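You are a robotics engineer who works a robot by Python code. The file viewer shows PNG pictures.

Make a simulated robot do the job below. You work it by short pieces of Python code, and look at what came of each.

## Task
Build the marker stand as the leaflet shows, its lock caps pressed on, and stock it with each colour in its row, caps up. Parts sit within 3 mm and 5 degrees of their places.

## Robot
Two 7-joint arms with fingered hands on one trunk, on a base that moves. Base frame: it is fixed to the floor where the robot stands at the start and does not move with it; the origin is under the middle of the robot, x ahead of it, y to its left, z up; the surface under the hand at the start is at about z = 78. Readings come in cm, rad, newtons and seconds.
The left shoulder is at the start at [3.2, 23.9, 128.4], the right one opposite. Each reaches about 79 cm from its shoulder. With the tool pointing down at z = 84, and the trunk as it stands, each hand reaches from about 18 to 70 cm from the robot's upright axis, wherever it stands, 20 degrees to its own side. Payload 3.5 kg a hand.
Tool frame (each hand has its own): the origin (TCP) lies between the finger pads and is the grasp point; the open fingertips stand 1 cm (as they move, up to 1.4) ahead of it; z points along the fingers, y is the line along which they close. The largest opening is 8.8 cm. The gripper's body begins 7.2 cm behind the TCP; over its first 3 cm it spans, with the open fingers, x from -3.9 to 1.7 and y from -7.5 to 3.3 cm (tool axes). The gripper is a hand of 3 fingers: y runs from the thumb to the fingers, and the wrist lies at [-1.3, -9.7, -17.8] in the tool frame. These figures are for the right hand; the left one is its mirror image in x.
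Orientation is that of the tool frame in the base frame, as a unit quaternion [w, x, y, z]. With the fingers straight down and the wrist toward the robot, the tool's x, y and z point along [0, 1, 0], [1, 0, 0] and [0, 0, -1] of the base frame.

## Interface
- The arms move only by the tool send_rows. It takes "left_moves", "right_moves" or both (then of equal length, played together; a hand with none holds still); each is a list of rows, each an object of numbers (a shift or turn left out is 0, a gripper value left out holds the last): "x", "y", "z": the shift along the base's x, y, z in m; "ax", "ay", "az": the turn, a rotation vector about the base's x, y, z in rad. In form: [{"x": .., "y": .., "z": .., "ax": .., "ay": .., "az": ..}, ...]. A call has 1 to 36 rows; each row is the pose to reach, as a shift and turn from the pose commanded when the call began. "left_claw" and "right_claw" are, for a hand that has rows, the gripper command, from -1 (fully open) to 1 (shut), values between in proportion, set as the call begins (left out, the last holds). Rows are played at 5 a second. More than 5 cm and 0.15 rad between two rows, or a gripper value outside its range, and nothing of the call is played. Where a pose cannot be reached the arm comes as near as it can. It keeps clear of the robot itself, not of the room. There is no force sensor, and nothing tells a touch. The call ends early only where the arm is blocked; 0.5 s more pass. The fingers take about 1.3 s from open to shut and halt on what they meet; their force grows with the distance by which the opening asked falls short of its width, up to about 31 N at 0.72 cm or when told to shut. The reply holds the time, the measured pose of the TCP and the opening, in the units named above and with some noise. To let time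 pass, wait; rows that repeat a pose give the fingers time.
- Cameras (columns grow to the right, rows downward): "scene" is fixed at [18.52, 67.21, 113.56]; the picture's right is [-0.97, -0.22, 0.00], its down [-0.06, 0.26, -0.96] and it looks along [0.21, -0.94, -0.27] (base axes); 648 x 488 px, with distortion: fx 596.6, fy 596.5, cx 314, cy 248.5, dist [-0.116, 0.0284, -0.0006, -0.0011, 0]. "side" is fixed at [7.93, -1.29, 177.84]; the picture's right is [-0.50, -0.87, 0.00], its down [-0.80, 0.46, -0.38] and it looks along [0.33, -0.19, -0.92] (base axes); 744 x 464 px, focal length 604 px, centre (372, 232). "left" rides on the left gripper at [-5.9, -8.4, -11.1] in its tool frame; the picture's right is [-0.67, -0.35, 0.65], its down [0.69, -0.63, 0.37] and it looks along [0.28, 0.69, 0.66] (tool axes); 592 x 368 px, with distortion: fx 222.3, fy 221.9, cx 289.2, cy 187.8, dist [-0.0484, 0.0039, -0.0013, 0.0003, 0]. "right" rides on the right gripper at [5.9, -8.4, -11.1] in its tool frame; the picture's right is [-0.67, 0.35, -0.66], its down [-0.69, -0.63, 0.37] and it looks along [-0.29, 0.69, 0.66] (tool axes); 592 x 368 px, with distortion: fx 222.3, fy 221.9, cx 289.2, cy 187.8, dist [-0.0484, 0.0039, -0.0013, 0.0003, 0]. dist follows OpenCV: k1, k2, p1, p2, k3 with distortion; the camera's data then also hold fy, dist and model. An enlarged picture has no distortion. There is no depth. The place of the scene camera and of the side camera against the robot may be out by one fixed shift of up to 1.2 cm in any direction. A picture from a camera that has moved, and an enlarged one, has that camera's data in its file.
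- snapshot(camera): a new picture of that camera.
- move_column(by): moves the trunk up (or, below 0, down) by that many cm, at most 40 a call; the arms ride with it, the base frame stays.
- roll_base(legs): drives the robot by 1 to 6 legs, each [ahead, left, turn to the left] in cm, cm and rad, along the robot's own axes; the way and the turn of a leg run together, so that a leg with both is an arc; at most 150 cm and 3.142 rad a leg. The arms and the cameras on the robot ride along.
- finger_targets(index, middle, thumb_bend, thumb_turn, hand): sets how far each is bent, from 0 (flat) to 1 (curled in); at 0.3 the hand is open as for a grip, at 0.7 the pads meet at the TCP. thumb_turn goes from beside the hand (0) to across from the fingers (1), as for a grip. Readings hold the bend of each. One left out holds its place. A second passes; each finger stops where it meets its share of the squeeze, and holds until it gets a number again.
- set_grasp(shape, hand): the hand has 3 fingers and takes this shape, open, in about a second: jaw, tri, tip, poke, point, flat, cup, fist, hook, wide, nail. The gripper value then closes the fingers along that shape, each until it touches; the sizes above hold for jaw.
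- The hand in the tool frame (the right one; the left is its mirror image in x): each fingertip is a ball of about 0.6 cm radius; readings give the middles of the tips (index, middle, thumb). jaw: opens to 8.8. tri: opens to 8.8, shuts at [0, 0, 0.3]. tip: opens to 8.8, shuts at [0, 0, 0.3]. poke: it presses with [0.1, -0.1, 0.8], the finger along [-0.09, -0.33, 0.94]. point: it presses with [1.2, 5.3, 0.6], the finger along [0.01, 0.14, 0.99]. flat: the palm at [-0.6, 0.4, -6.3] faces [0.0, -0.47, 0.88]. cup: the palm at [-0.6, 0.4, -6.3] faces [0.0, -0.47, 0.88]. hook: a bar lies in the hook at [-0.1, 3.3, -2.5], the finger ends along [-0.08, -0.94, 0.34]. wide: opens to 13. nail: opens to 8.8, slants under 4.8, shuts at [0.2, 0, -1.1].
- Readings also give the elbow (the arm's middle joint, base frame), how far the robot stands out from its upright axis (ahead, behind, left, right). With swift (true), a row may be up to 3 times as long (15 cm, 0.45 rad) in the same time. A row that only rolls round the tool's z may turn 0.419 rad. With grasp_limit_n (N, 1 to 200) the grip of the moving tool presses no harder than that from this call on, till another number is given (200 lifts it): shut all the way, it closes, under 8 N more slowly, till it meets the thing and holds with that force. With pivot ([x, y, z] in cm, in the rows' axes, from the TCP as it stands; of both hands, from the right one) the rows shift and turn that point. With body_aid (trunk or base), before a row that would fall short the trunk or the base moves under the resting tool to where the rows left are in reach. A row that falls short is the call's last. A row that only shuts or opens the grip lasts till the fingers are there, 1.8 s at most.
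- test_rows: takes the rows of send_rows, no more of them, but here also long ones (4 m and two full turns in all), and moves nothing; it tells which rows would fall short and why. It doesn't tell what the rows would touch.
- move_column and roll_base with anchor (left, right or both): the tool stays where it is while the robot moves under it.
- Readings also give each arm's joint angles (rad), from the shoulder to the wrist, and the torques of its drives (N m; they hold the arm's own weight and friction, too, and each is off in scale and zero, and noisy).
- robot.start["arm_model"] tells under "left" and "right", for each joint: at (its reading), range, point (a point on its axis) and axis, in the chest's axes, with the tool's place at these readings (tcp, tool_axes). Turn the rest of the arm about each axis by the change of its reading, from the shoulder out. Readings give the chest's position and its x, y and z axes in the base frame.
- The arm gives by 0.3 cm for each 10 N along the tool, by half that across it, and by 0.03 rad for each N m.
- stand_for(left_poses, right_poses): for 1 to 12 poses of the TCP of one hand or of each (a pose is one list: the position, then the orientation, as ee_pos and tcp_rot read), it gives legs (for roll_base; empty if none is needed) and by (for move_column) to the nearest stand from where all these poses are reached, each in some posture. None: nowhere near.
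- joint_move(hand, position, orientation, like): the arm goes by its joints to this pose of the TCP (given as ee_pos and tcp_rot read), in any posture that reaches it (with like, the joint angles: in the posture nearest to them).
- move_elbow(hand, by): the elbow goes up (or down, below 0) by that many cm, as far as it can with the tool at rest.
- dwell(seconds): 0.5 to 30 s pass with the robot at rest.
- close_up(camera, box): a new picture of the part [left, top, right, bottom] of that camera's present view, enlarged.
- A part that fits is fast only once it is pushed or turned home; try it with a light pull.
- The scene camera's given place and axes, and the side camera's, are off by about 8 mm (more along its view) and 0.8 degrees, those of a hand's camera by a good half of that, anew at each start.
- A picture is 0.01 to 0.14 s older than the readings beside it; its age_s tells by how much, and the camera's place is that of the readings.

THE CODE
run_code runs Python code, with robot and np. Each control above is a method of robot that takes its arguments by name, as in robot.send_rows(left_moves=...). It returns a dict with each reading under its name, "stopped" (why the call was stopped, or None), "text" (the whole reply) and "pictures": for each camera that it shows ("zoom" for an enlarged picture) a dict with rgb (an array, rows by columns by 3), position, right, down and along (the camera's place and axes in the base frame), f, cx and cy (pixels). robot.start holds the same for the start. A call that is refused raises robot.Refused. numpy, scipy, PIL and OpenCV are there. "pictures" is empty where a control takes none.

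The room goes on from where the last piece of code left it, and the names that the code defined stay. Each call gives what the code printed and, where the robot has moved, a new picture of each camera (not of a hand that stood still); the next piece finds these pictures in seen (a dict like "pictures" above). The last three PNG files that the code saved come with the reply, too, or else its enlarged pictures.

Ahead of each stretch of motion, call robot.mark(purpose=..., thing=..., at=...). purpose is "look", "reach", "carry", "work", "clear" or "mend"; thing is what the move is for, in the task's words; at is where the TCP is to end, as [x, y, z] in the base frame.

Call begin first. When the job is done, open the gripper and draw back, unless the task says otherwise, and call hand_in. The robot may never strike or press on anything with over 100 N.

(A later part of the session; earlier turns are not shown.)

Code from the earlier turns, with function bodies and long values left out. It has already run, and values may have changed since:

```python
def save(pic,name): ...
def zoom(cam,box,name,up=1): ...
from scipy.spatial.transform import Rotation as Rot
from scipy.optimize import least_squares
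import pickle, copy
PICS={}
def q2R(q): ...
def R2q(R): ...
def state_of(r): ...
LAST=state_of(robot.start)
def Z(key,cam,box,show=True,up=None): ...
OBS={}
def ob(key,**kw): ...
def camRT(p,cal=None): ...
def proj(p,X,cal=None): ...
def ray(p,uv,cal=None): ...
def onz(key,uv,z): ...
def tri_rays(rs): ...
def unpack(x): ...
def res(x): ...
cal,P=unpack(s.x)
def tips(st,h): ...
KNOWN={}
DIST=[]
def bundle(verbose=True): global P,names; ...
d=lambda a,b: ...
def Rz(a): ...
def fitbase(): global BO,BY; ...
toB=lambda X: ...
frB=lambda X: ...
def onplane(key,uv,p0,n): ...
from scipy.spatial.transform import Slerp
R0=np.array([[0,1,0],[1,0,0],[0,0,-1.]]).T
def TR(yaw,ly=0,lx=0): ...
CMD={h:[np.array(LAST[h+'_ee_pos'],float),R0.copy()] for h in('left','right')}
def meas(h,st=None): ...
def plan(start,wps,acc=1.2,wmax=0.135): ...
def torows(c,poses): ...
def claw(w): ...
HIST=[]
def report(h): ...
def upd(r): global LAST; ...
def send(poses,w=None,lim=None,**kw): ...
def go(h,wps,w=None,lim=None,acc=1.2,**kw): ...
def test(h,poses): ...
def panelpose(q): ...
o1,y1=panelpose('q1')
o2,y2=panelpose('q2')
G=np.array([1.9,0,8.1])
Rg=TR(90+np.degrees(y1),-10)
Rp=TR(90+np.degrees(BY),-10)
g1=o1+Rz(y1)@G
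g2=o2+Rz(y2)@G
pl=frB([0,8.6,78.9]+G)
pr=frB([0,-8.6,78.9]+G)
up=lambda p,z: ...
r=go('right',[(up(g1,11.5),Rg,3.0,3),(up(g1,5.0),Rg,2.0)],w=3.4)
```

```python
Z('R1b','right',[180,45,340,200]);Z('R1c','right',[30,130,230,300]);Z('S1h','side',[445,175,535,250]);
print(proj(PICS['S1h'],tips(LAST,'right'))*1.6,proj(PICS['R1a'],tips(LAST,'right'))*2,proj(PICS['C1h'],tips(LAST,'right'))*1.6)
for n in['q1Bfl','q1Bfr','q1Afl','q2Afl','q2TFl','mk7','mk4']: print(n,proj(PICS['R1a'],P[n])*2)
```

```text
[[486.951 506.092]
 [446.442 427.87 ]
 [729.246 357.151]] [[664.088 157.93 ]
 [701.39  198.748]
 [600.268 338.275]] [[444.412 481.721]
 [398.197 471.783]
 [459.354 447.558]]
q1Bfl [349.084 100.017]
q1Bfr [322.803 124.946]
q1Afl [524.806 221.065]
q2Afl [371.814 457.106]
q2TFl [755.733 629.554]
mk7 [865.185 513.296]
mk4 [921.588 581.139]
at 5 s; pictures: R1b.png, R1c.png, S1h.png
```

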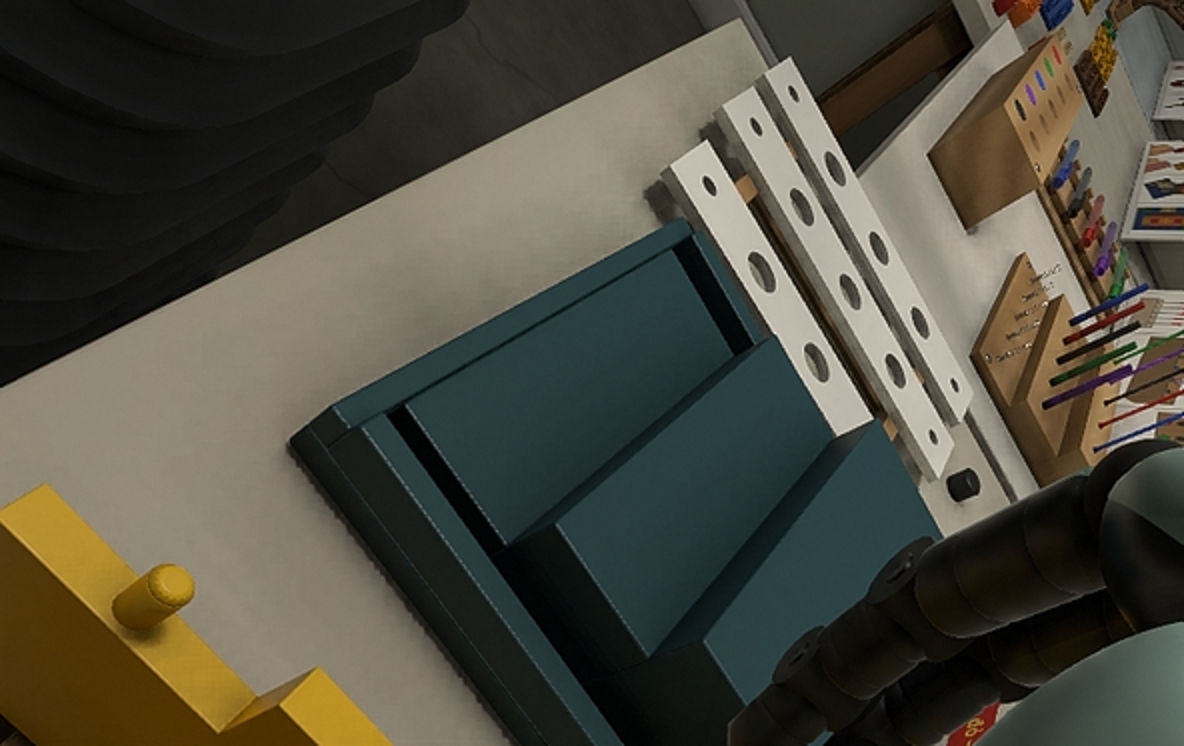

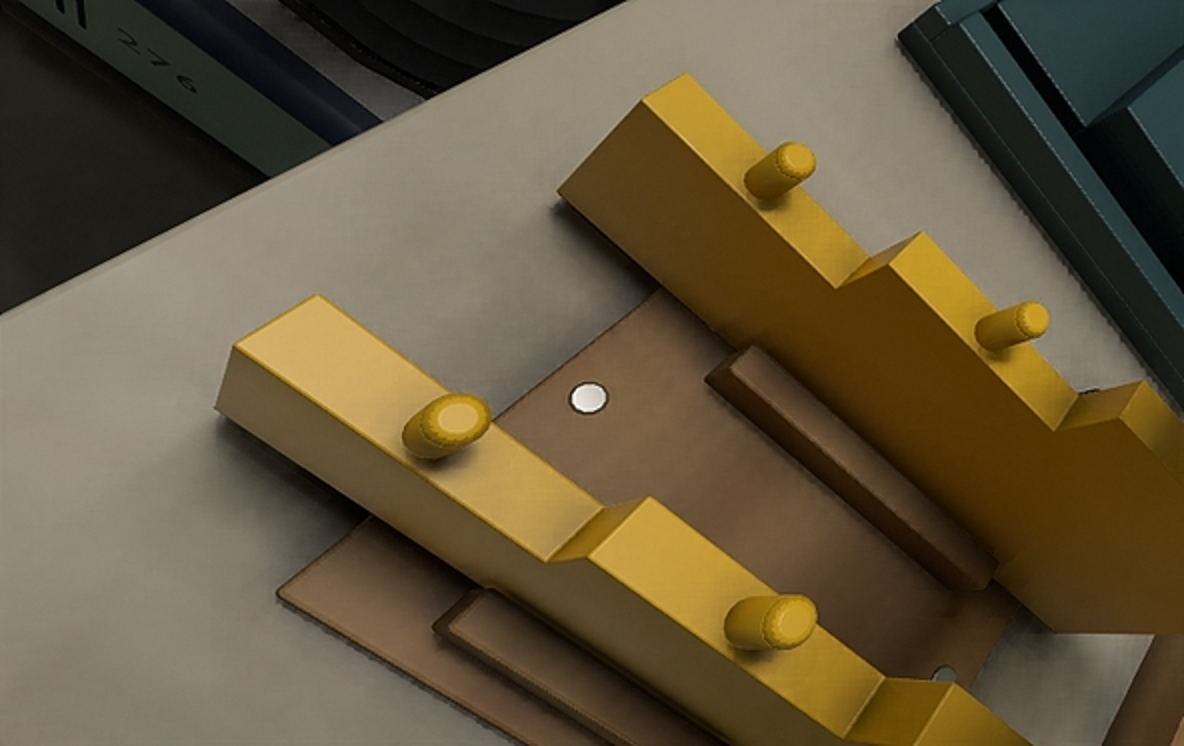

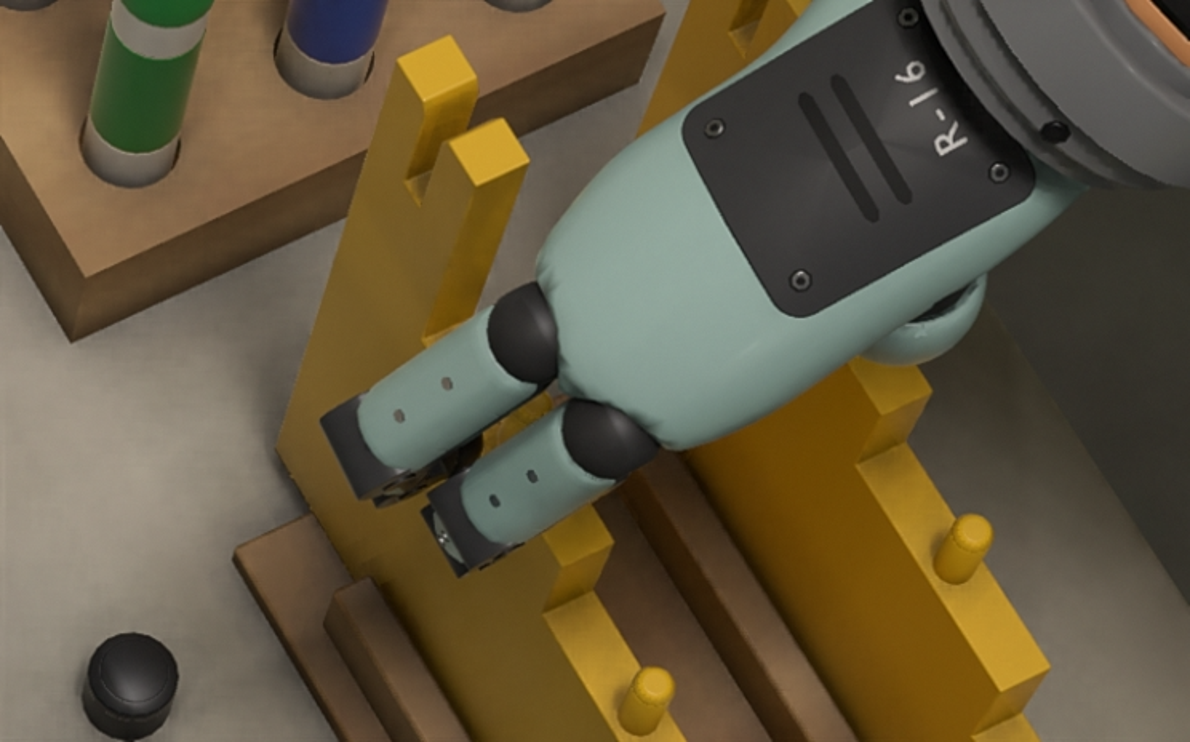

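```python
ob('R1c',q1Cfl=(686,72),q1Cfr=(643,99),q1Bfl=(921,232),q1Bfr=(889,264),q1Afl=(1143,380),q1Afr=(1121,418),q2Cfl=(319,293),q2Cfr=(234,346),q2Bfl=(649,496),q2Bfr=(588,557),q2Afl=(955,681),p1c=(798,157),p1b=(1034,319),p2c=(459,416),p2b=(793,622))
ob('R1a',q2Afl=(379,472),q2Afr=(346,528),q2Arl=(531,596),q2Arr=(511,649),q2TFl=(773,648),q2TFr=(754,724),mk7=(874,520),mk4=(929,590),mk1=(979,648))
ob('R1b',rFR=(332,405),wFR=(404,405),mFR=(555,522),mFL=(774,334),tFR=(704,641),tFL=(877,417),rFL=(682,217),s3e=(710,185),s3d=(761,271),s3c=(816,362),s2e=(755,126),s2d=(802,206),s2c=(850,291),s2b=(896,370),s2a=(933,437),s1e=(794,93),s1d=(835,168),s1c=(879,247),s1b=(920,322),s1a=(954,386),s3NR=(669,166),s3NL=(707,139))
ob('R1a',Ri1=(664,160),Rm1=(706,198))
T=tips(LAST,'right');KNOWN['Ri1']=(T[0],0.07);KNOWN['Rm1']=(T[1],0.07)
OLD=copy.deepcopy(P)
bundle(False)
def resid(keys):
    for k in keys: print(k,{n:tuple(np.round(proj(PICS[k],P[n])-uv,1).tolist()) for (kk,n),uv in OBS.items() if kk==k and n in P})
resid(['R1a','R1b','R1c','R0b','Ch','Ch2','Sh','Rh2','Lh'])
for n in KNOWN: print(n,P[n]-KNOWN[n][0])
for n in['q1TBl','q1Cfl','q2Cfl','tBL','wFR','s1a']: print(n,P[n],P[n]-OLD[n])
fitbase();print(panelpose('q1'),panelpose('q2'))
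print(d('s3a','s3e') if callable(d) else '', np.linalg.norm(P['q1TBl'][:2]-P['q1Cfl'][:2]))
```

```text
side [-0.58  -0.534  0.752] [ 0.115 -0.339 -0.247]
scene [-0.221  0.872  0.997] [ 0.155  0.458 -0.214]
left [ 0.427  0.112 -0.449] [ 0.031 -0.023 -0.028]
right [-0.42   0.345 -0.192] [ 0.58  -0.236  0.266]
R1a {'q2Afl': (0.1, 0.0), 'q2Afr': (-0.8, -0.0), 'q2Arl': (-0.3, 0.4), 'q2Arr': (-1.3, -0.1), 'q2TFl': (-1.9, 0.0), 'q2TFr': (-0.2, -0.7), 'mk7': (-0.1, 0.7), 'mk4': (0.4, -0.0), 'mk1': (-0.2, 0.6), 'Ri1': (-0.6, 0.4), 'Rm1': (-2.1, 1.5)}
R1b {'rFR': (-0.8, 0.2), 'wFR': (-0.1, -1.3), 'mFR': (0.2, 0.2), 'mFL': (-0.2, 0.2), 'tFR': (-0.4, -0.5), 'tFL': (0.1, 0.3), 'rFL': (0.1, -0.4), 's3e': (-0.1, 0.1), 's3d': (0.3, 0.5), 's3c': (0.2, 0.3), 's2e': (0.6, -0.0), 's2d': (0.0, 0.2), 's2c': (0.0, 0.3), 's2b': (-0.3, 0.2), 's2a': (-0.0, -0.1), 's1e': (0.1, -0.1), 's1d': (0.1, 0.1), 's1c': (-0.0, 0.3), 's1b': (0.1, 0.2), 's1a': (0.2, -0.4), 's3NR': (0.5, -0.4), 's3NL': (-0.7, -0.1)}
R1c {'q1Cfl': (0.2, 0.3), 'q1Cfr': (-0.2, -0.1), 'q1Bfl': (0.2, -0.2), 'q1Bfr': (0.0, -0.3), 'q1Afl': (0.3, 0.2), 'q1Afr': (-0.2, -0.3), 'q2Cfl': (-0.1, 0.1), 'q2Cfr': (-0.1, -0.3), 'q2Bfl': (0.2, 0.2), 'q2Bfr': (-0.2, -0.4), 'q2Afl': (-0.2, 0.1), 'p1c': (1.0, 0.3), 'p1b': (0.9, -0.0), 'p2c': (0.4, 0.1), 'p2b': (0.5, 0.1)}
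R0b {'mk1': (0.3, -1.0), 'mk2': (0.8, -0.7), 'mk3': (0.7, -0.3), 'mk4': (0.1, -0.1), 'mk5': (0.4, 0.3), 'mk7': (-0.7, 0.3), 'mk8': (0.3, -0.0), 'cap6': (1.4, 0.1), 'p1a': (0.7, -0.2), 'p2a': (2.2, 0.3), 'blkFL': (0.1, -1.1), 'q1TBl': (-0.7, -0.0), 'q1TBr': (0.4, -0.4), 'q1TFl': (0.2, 0.4), 'q1TFr': (-0.2, -0.0), 'q2TBl': (1.3, 0.3), 'q2TBr': (-0.9, -0.1), 'q2TFl': (-0.3, -0.1), 'q2TFr': (0.1, 0.0)}
Ch {'Li0': (-1.2, -2.0), 'Lm0': (-1.6, -0.6), 'Lt0': (0.9, -1.2)}
Ch2 {'Ri0': (-0.7, -1.1), 'Rm0': (-0.8, -0.3)}
Sh {'Ri0': (0.9, 1.0), 'Rm0': (0.3, 0.5)}
Rh2 {'Ri0': (-1.3, 0.6), 'Rm0': (-2.0, 2.8)}
Lh {'Li0': (0.8, 2.0), 'Lm0': (0.8, 1.2)}
Li0 [-0.012 -0.048 -0.052]
Lm0 [-0.037 -0.044 -0.008]
Lt0 [ 0.046  0.014 -0.087]
Ri0 [0.181 0.007 0.022]
Rm0 [0.057 0.002 0.086]
Traceback (most recent call last):
  File "code18", line 12, in <module>
    for n in KNOWN: print(n,P[n]-KNOWN[n][0])
                            ~^^^
KeyError: 'Rt0'
at 5 s; pictures: none, as the robot has not moved
```

```python
for n in['q1TBl','q1Cfl','q2Cfl','tBL','wFR','s1a']: print(n,P[n],P[n]-OLD[n])
fitbase();print(panelpose('q1'),panelpose('q2'))
dd=lambda a,b: np.linalg.norm(P[a]-P[b])
print(dd('s3a','s3e'),dd('s3b','s3d'),dd('s3FL','s3NL'),dd('rFL','rFR'),dd('tBL','tBR'),dd('q1Cfl','q2Cfl'), np.linalg.norm(P['q1TBl'][:2]-P['q1Cfl'][:2]),P['q1Afl'][2]-P['q1Cfl'][2])
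for i in range(3):
    r=robot.snapshot(camera='right');print(r.keys(),r['pictures']['right']['position'],r['pictures']['right']['along'])
r=robot.test_rows(right_moves=[dict(x=0,y=0,z=0)]);print(r['text'])
p,R=meas('right');print((PICS['R1a']['position']-p)@R,(PICS['R0a']['position']-np.array(robot.start['right_ee_pos']))@q2R(robot.start['right_tcp_rot']))
```

```text
q1TBl [ 39.51  -35.483  93.876] [0.183 0.001 0.112]
q1Cfl [ 23.477 -34.595  84.252] [ 0.292 -0.02   0.168]
q2Cfl [ 23.145 -40.601  84.279] [0.301 0.061 0.186]
tBL [ 44.343 -10.155  84.319] [ 0.141 -0.176  0.15 ]
wFR [ 26.301 -23.716  80.311] [ 0.276 -0.103  0.178]
s1a [44.812 10.549 79.681] [ 0.124 -0.318  0.162]
[-7.859 -7.897 -7.997 -7.895 -7.828 -7.689 -7.94  -7.815 -7.963 -7.953]
-7.883656324000255 [ 35.335 -16.953   0.   ]
(array([ 31.461, -35.509,  78.544]), np.float64(-0.056002902002212016)) (array([ 31.125, -41.522,  78.58 ]), np.float64(-0.053919540867666815))
17.084573301312457 9.052164458364855 20.062488702823213 19.98027415320162 15.930173731452902 6.015284707752725 16.056920144670563 4.022556281867423
dict_keys(['stopped', 'text', 'taken', 'pictures']) [ 25.03 -43.69 101.59] [ 0.434  0.669 -0.603]
dict_keys(['stopped', 'text', 'taken', 'pictures']) [ 25.03 -43.69 101.59] [ 0.434  0.669 -0.603]
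dict_keys(['stopped', 'text', 'taken', 'pictures']) [ 25.03 -43.69 101.59] [ 0.434  0.669 -0.603]
every row is in reach
right fingertips at the last pose, as now bent (base frame): [[32.7, -33.2, 91.3], [34.1, -33.2, 91.6], [32.9, -37.9, 91.5]]
[  5.866  -8.447 -11.015] [  5.876  -8.426 -11.09 ]
at 5 s; pictures: scene, side
```

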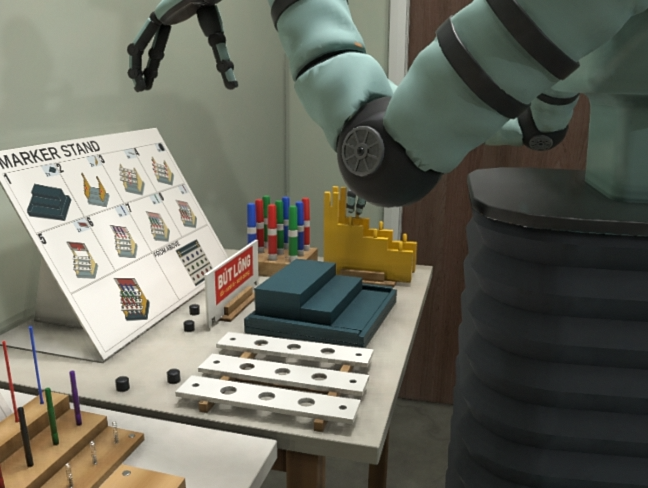

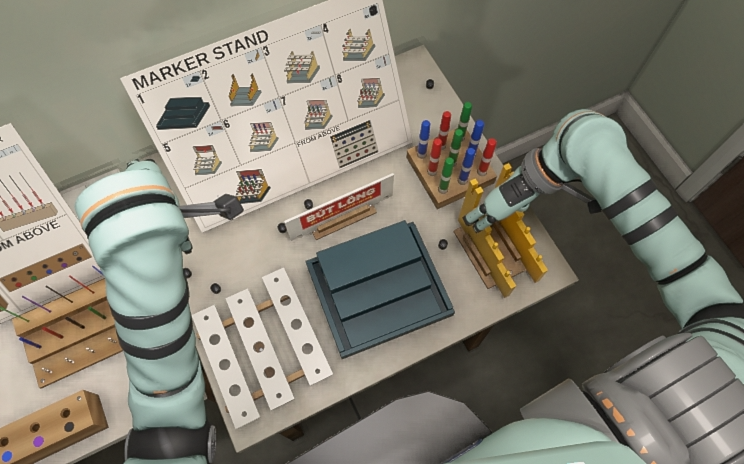

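```python
DIST[:]=[(s+'a',s+'e',17.0,0.03) for s in('s1','s2','s3')]+[(s+'b',s+'d',9.0,0.03) for s in('s1','s2','s3')]
bundle(False);fitbase()
o1,y1=panelpose('q1');o2,y2=panelpose('q2');print(o1,np.degrees(y1),o2,np.degrees(y2))
for n in ['tBL','tBR','wFL','wFR','rFL','rFR','liB','liF','riF','riFL']: print(n,toB(P[n]))
g1=o1+Rz(y1)@G
off=meas('right')[0]-CMD['right'][0]
robot.mark(purpose='reach',thing='first side panel',at=[float(x) for x in g1])
r=go('right',[(g1-off*np.array([1,1,0.5]),Rg,1.5)])
print(g1)
Z('R2a','right',[150,150,400,368]);Z('C2h','scene',[310,170,430,280]);
p,R=meas('right');print((PICS['R2a']['position']-p)@R)
```

```text
side [-0.593 -0.553  1.009] [ 0.146 -0.299 -0.155]
scene [-0.371  0.787  1.338] [ 0.145  0.544 -0.171]
left [ 0.468  0.118 -0.423] [ 0.194  0.041 -0.089]
right [-0.407  0.354 -0.166] [ 0.513 -0.181  0.318]
[-7.95  -7.988 -8.09  -7.987 -7.932 -7.79  -8.038 -7.904 -8.052 -8.057]
-7.978778536019987 [ 35.381 -17.027   0.   ]
[ 31.486 -35.524  78.586] -3.2993749373485963 [ 31.142 -41.52   78.62 ] -3.194960416039742
tBL [ 7.964  7.948 84.384]
tBR [ 7.972 -7.936 84.369]
wFL [-7.966  7.928 80.311]
wFR [-7.997 -7.915 80.379]
rFL [-8.768  9.945 80.325]
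rFR [-8.771 -9.978 80.365]
liB [ 7.991  9.102 80.727]
liF [-8.027  9.123 80.749]
riF [-8.041 -9.11  80.816]
riFL [-8.102  9.96  80.278]
right t 6.1 pos [ 33.25 -35.48  86.8 ] err [-0.072  0.066  0.24 ] rot err [-0.062  0.018  0.023] w 3.51 tips [[0.51, 2.31, 0.26], [-0.89, 2.28, 0.3], [0.0, -2.4, 0.27]] elbow [2.05, -42.6, 104.04] chest [-1.9, -0.24, 128.03]
[ 33.383 -35.634  86.686]
[  5.834  -8.587 -11.151]
at 6 s; pictures: scene, right, side, R2a.png, C2h.png
```

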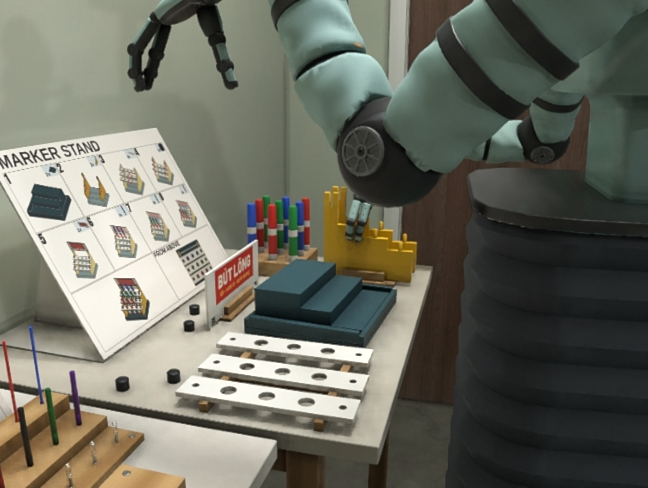

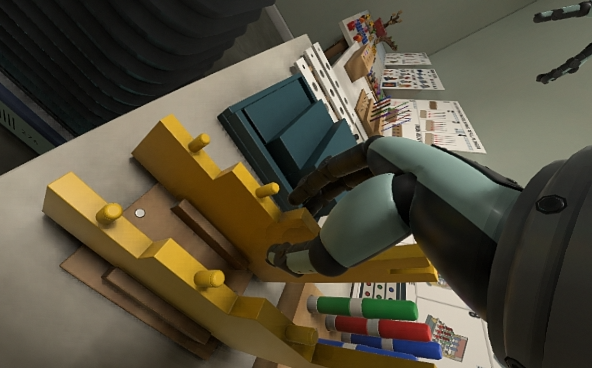

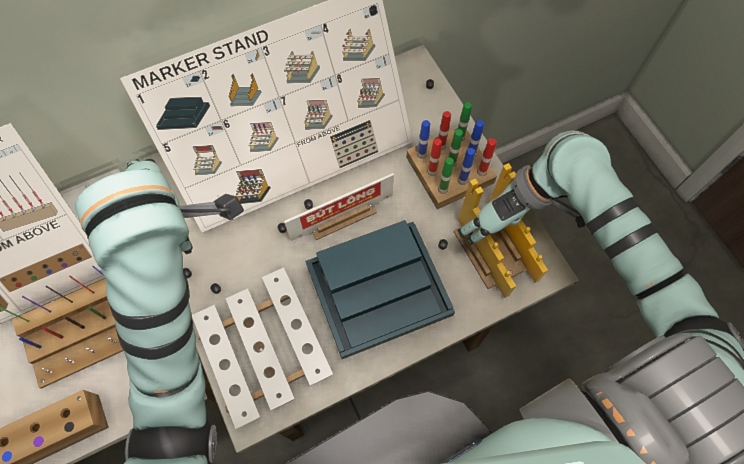

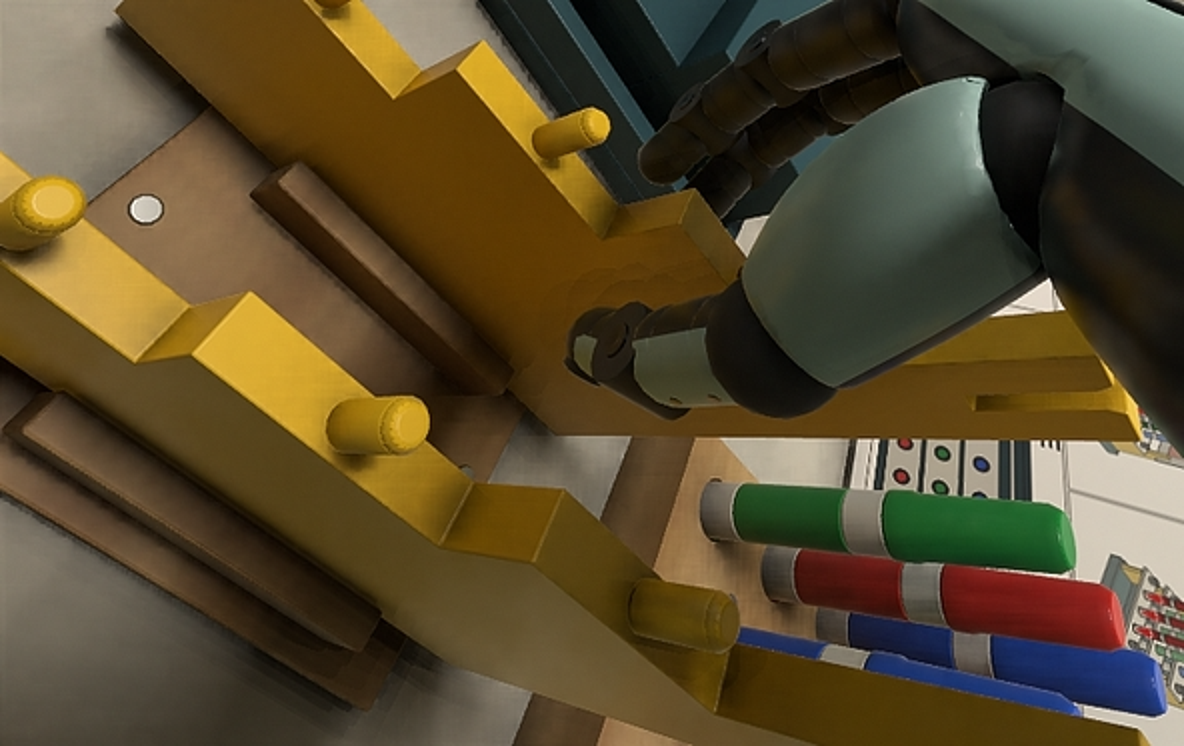

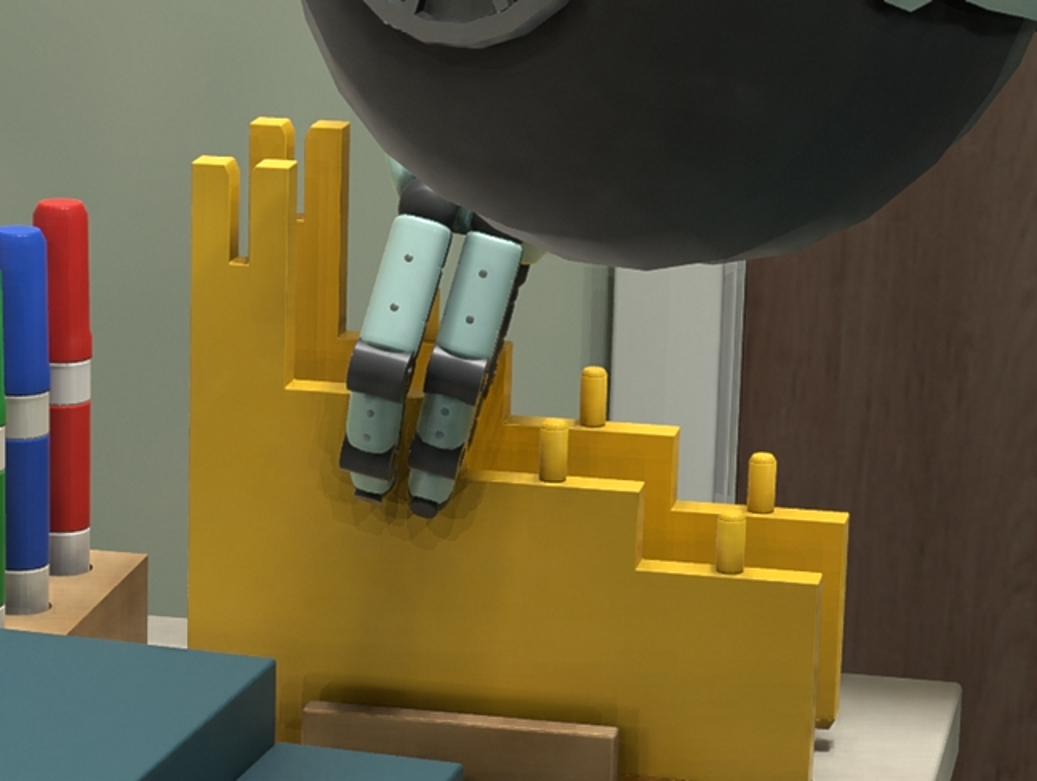

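```python
def pnp(key,obs,rot=True):
    p=PICS[key];R,t=camRT(p)
    X=np.array([P[n] for n in obs]);uv=np.array(list(obs.values()),float)/p['up']
    def f(x):
        Y=(X-t-x[:3])@(Rot.from_rotvec(x[3:]).as_matrix()@R)
        e=np.stack([p['f']*Y[:,0]/Y[:,2]+p['cx'],p['f']*Y[:,1]/Y[:,2]+p['cy']],1)-uv
        return np.concatenate([e.ravel(),x[3:]/(0.005 if rot else 1e-5)])
    s=least_squares(f,np.zeros(6),loss='soft_l1');print(key,'dt',s.x[:3],'dr',np.degrees(s.x[3:]),'rms',np.std(s.fun),'rms0',np.std(f(np.zeros(6))));return s.x
o=dict(q1Bfl=(485,39),q1Bfr=(456,71),q1Afl=(695,188),q1Afr=(680,222),q2Bfl=(247,291),q2Bfr=(189,357),q2Afl=(564,488),q2Afr=(532,562),q2Arl=(733,644),q2Arr=(715,713),q1TBr=(1138,441),p1b=(598,125),p2b=(408,424),p2c=(55,199))
pnp('R2a',o);pnp('R2a',o,False)
for k in['R1a','R1c','R1b','R0b']: pnp(k,{n:uv*2 for (kk,n),uv in OBS.items() if kk==k and n in P})
```

```text
R2a dt [ 0.071 -0.027 -0.132] dr [0.071 0.084 0.086] rms 0.8381852190722848 rms0 1.9420113372921919
R2a dt [ 0.05  -0.006 -0.137] dr [0. 0. 0.] rms 0.843501797499363 rms0 1.9420113372921919
R1a dt [-0.026  0.022 -0.068] dr [-0.08  -0.159 -0.061] rms 0.5434261284580831 rms0 0.7562253934578411
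R1c dt [-0.     0.006  0.017] dr [-0.025  0.006 -0.026] rms 0.28058319708091134 rms0 0.3051278369427729
R1b dt [-0.028 -0.005  0.014] dr [-0.002  0.021 -0.047] rms 0.3286037785293487 rms0 0.35351463536647715
R0b dt [-0.06   0.045 -0.02 ] dr [-0.109 -0.142  0.018] rms 0.5617610493091711 rms0 0.6193190790233509
at 6 s; pictures: none, as the robot has not moved
```

```python
def grip(h,w,lim=None,n=1):
    return send({h:[tuple(CMD[h])]*n},{h:w},lim)
r=grip('right',0)
Z('R3a','right',[150,150,400,368]);
o3=None
```

```text
right t 8.0 pos [ 33.26 -35.48  86.79] err [-0.062  0.066  0.23 ] rot err [-0.062  0.018  0.023] w 0.52 tips [[0.31, 0.72, 0.3], [-0.89, 0.73, 0.31], [-0.02, -1.03, 0.16]] elbow [2.05, -42.6, 104.04] chest [-1.89, -0.24, 128.03]
at 8 s; pictures: scene, right, side, R3a.png
```

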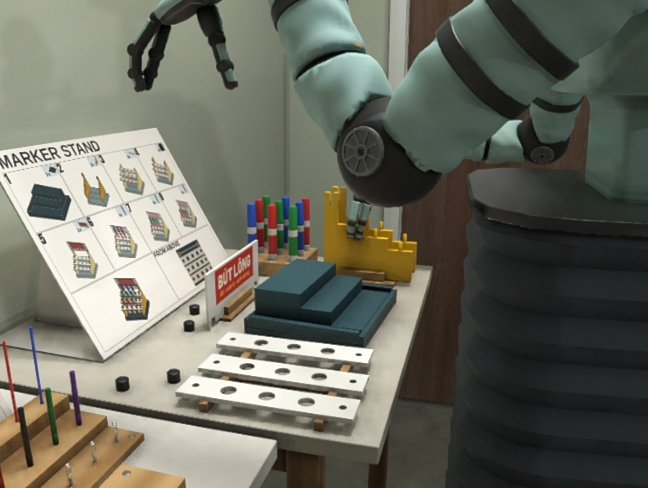

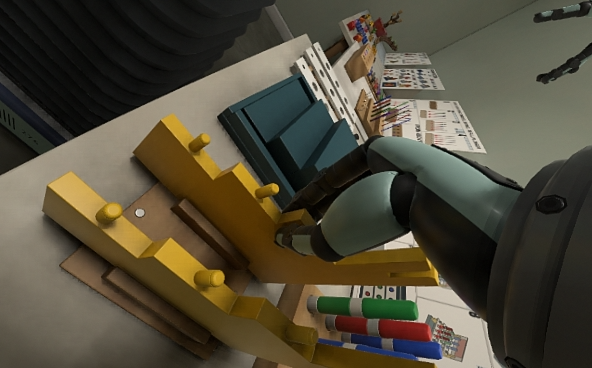

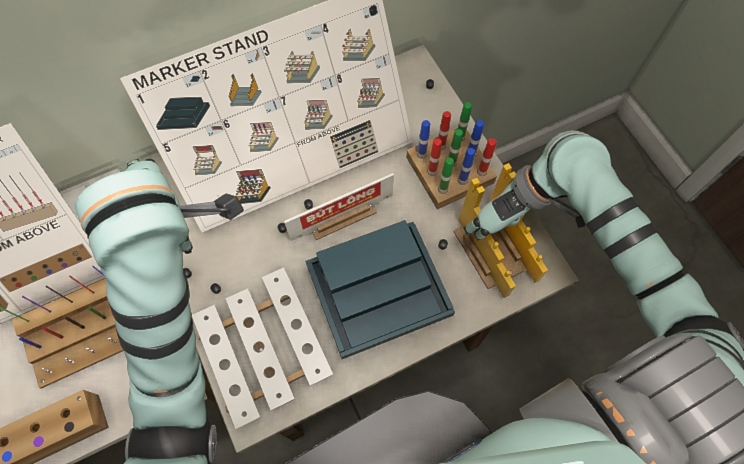

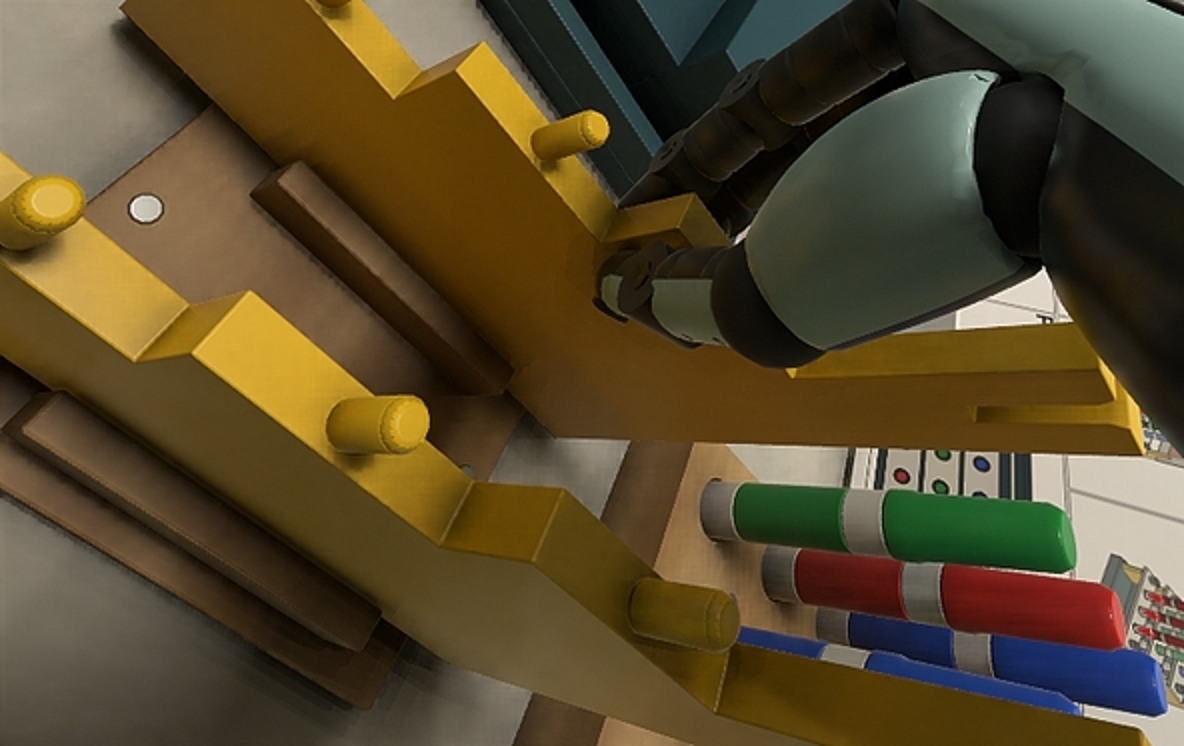

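```python
ZF=79.15
Gc=(CMD['right'][0]-o1)@Rz(y1)   # commanded TCP in the panel's frame
Rp=Rz(BY-y1)@Rg
pl=frB(np.array([0,8.5,ZF])+Gc)
print(Gc,pl)
robot.mark(purpose='carry',thing='first side panel',at=[float(x) for x in pl])
c=CMD['right'][0]
r=go('right',[(up(c,2.5),None,1.0,0),(up(c,7.8)+[0,0.5,0],None,2.0,3.5),(up(pl,7.0),Rp,3.0,0)])
Z('R4a','right',[110,90,440,330]);Z('C4','scene',[220,150,420,345]);Z('S4','side',[270,180,420,360]);
```

```text
[1.834 0.084 7.974] [38.388 -8.781 87.124]
right t 11.7 pos [38.24 -8.53 94.47] err [-0.148  0.251  0.346] rot err [-0.098 -0.112 -0.25 ] w 0.23 tips [[0.39, 0.7, 0.39], [-0.84, 0.61, 0.3], [0.04, -0.89, 0.21]] elbow [13.2, -33.05, 101.24] chest [-1.95, -0.05, 127.95]
at 12 s; pictures: scene, right, side, R4a.png, C4.png, S4.png
```

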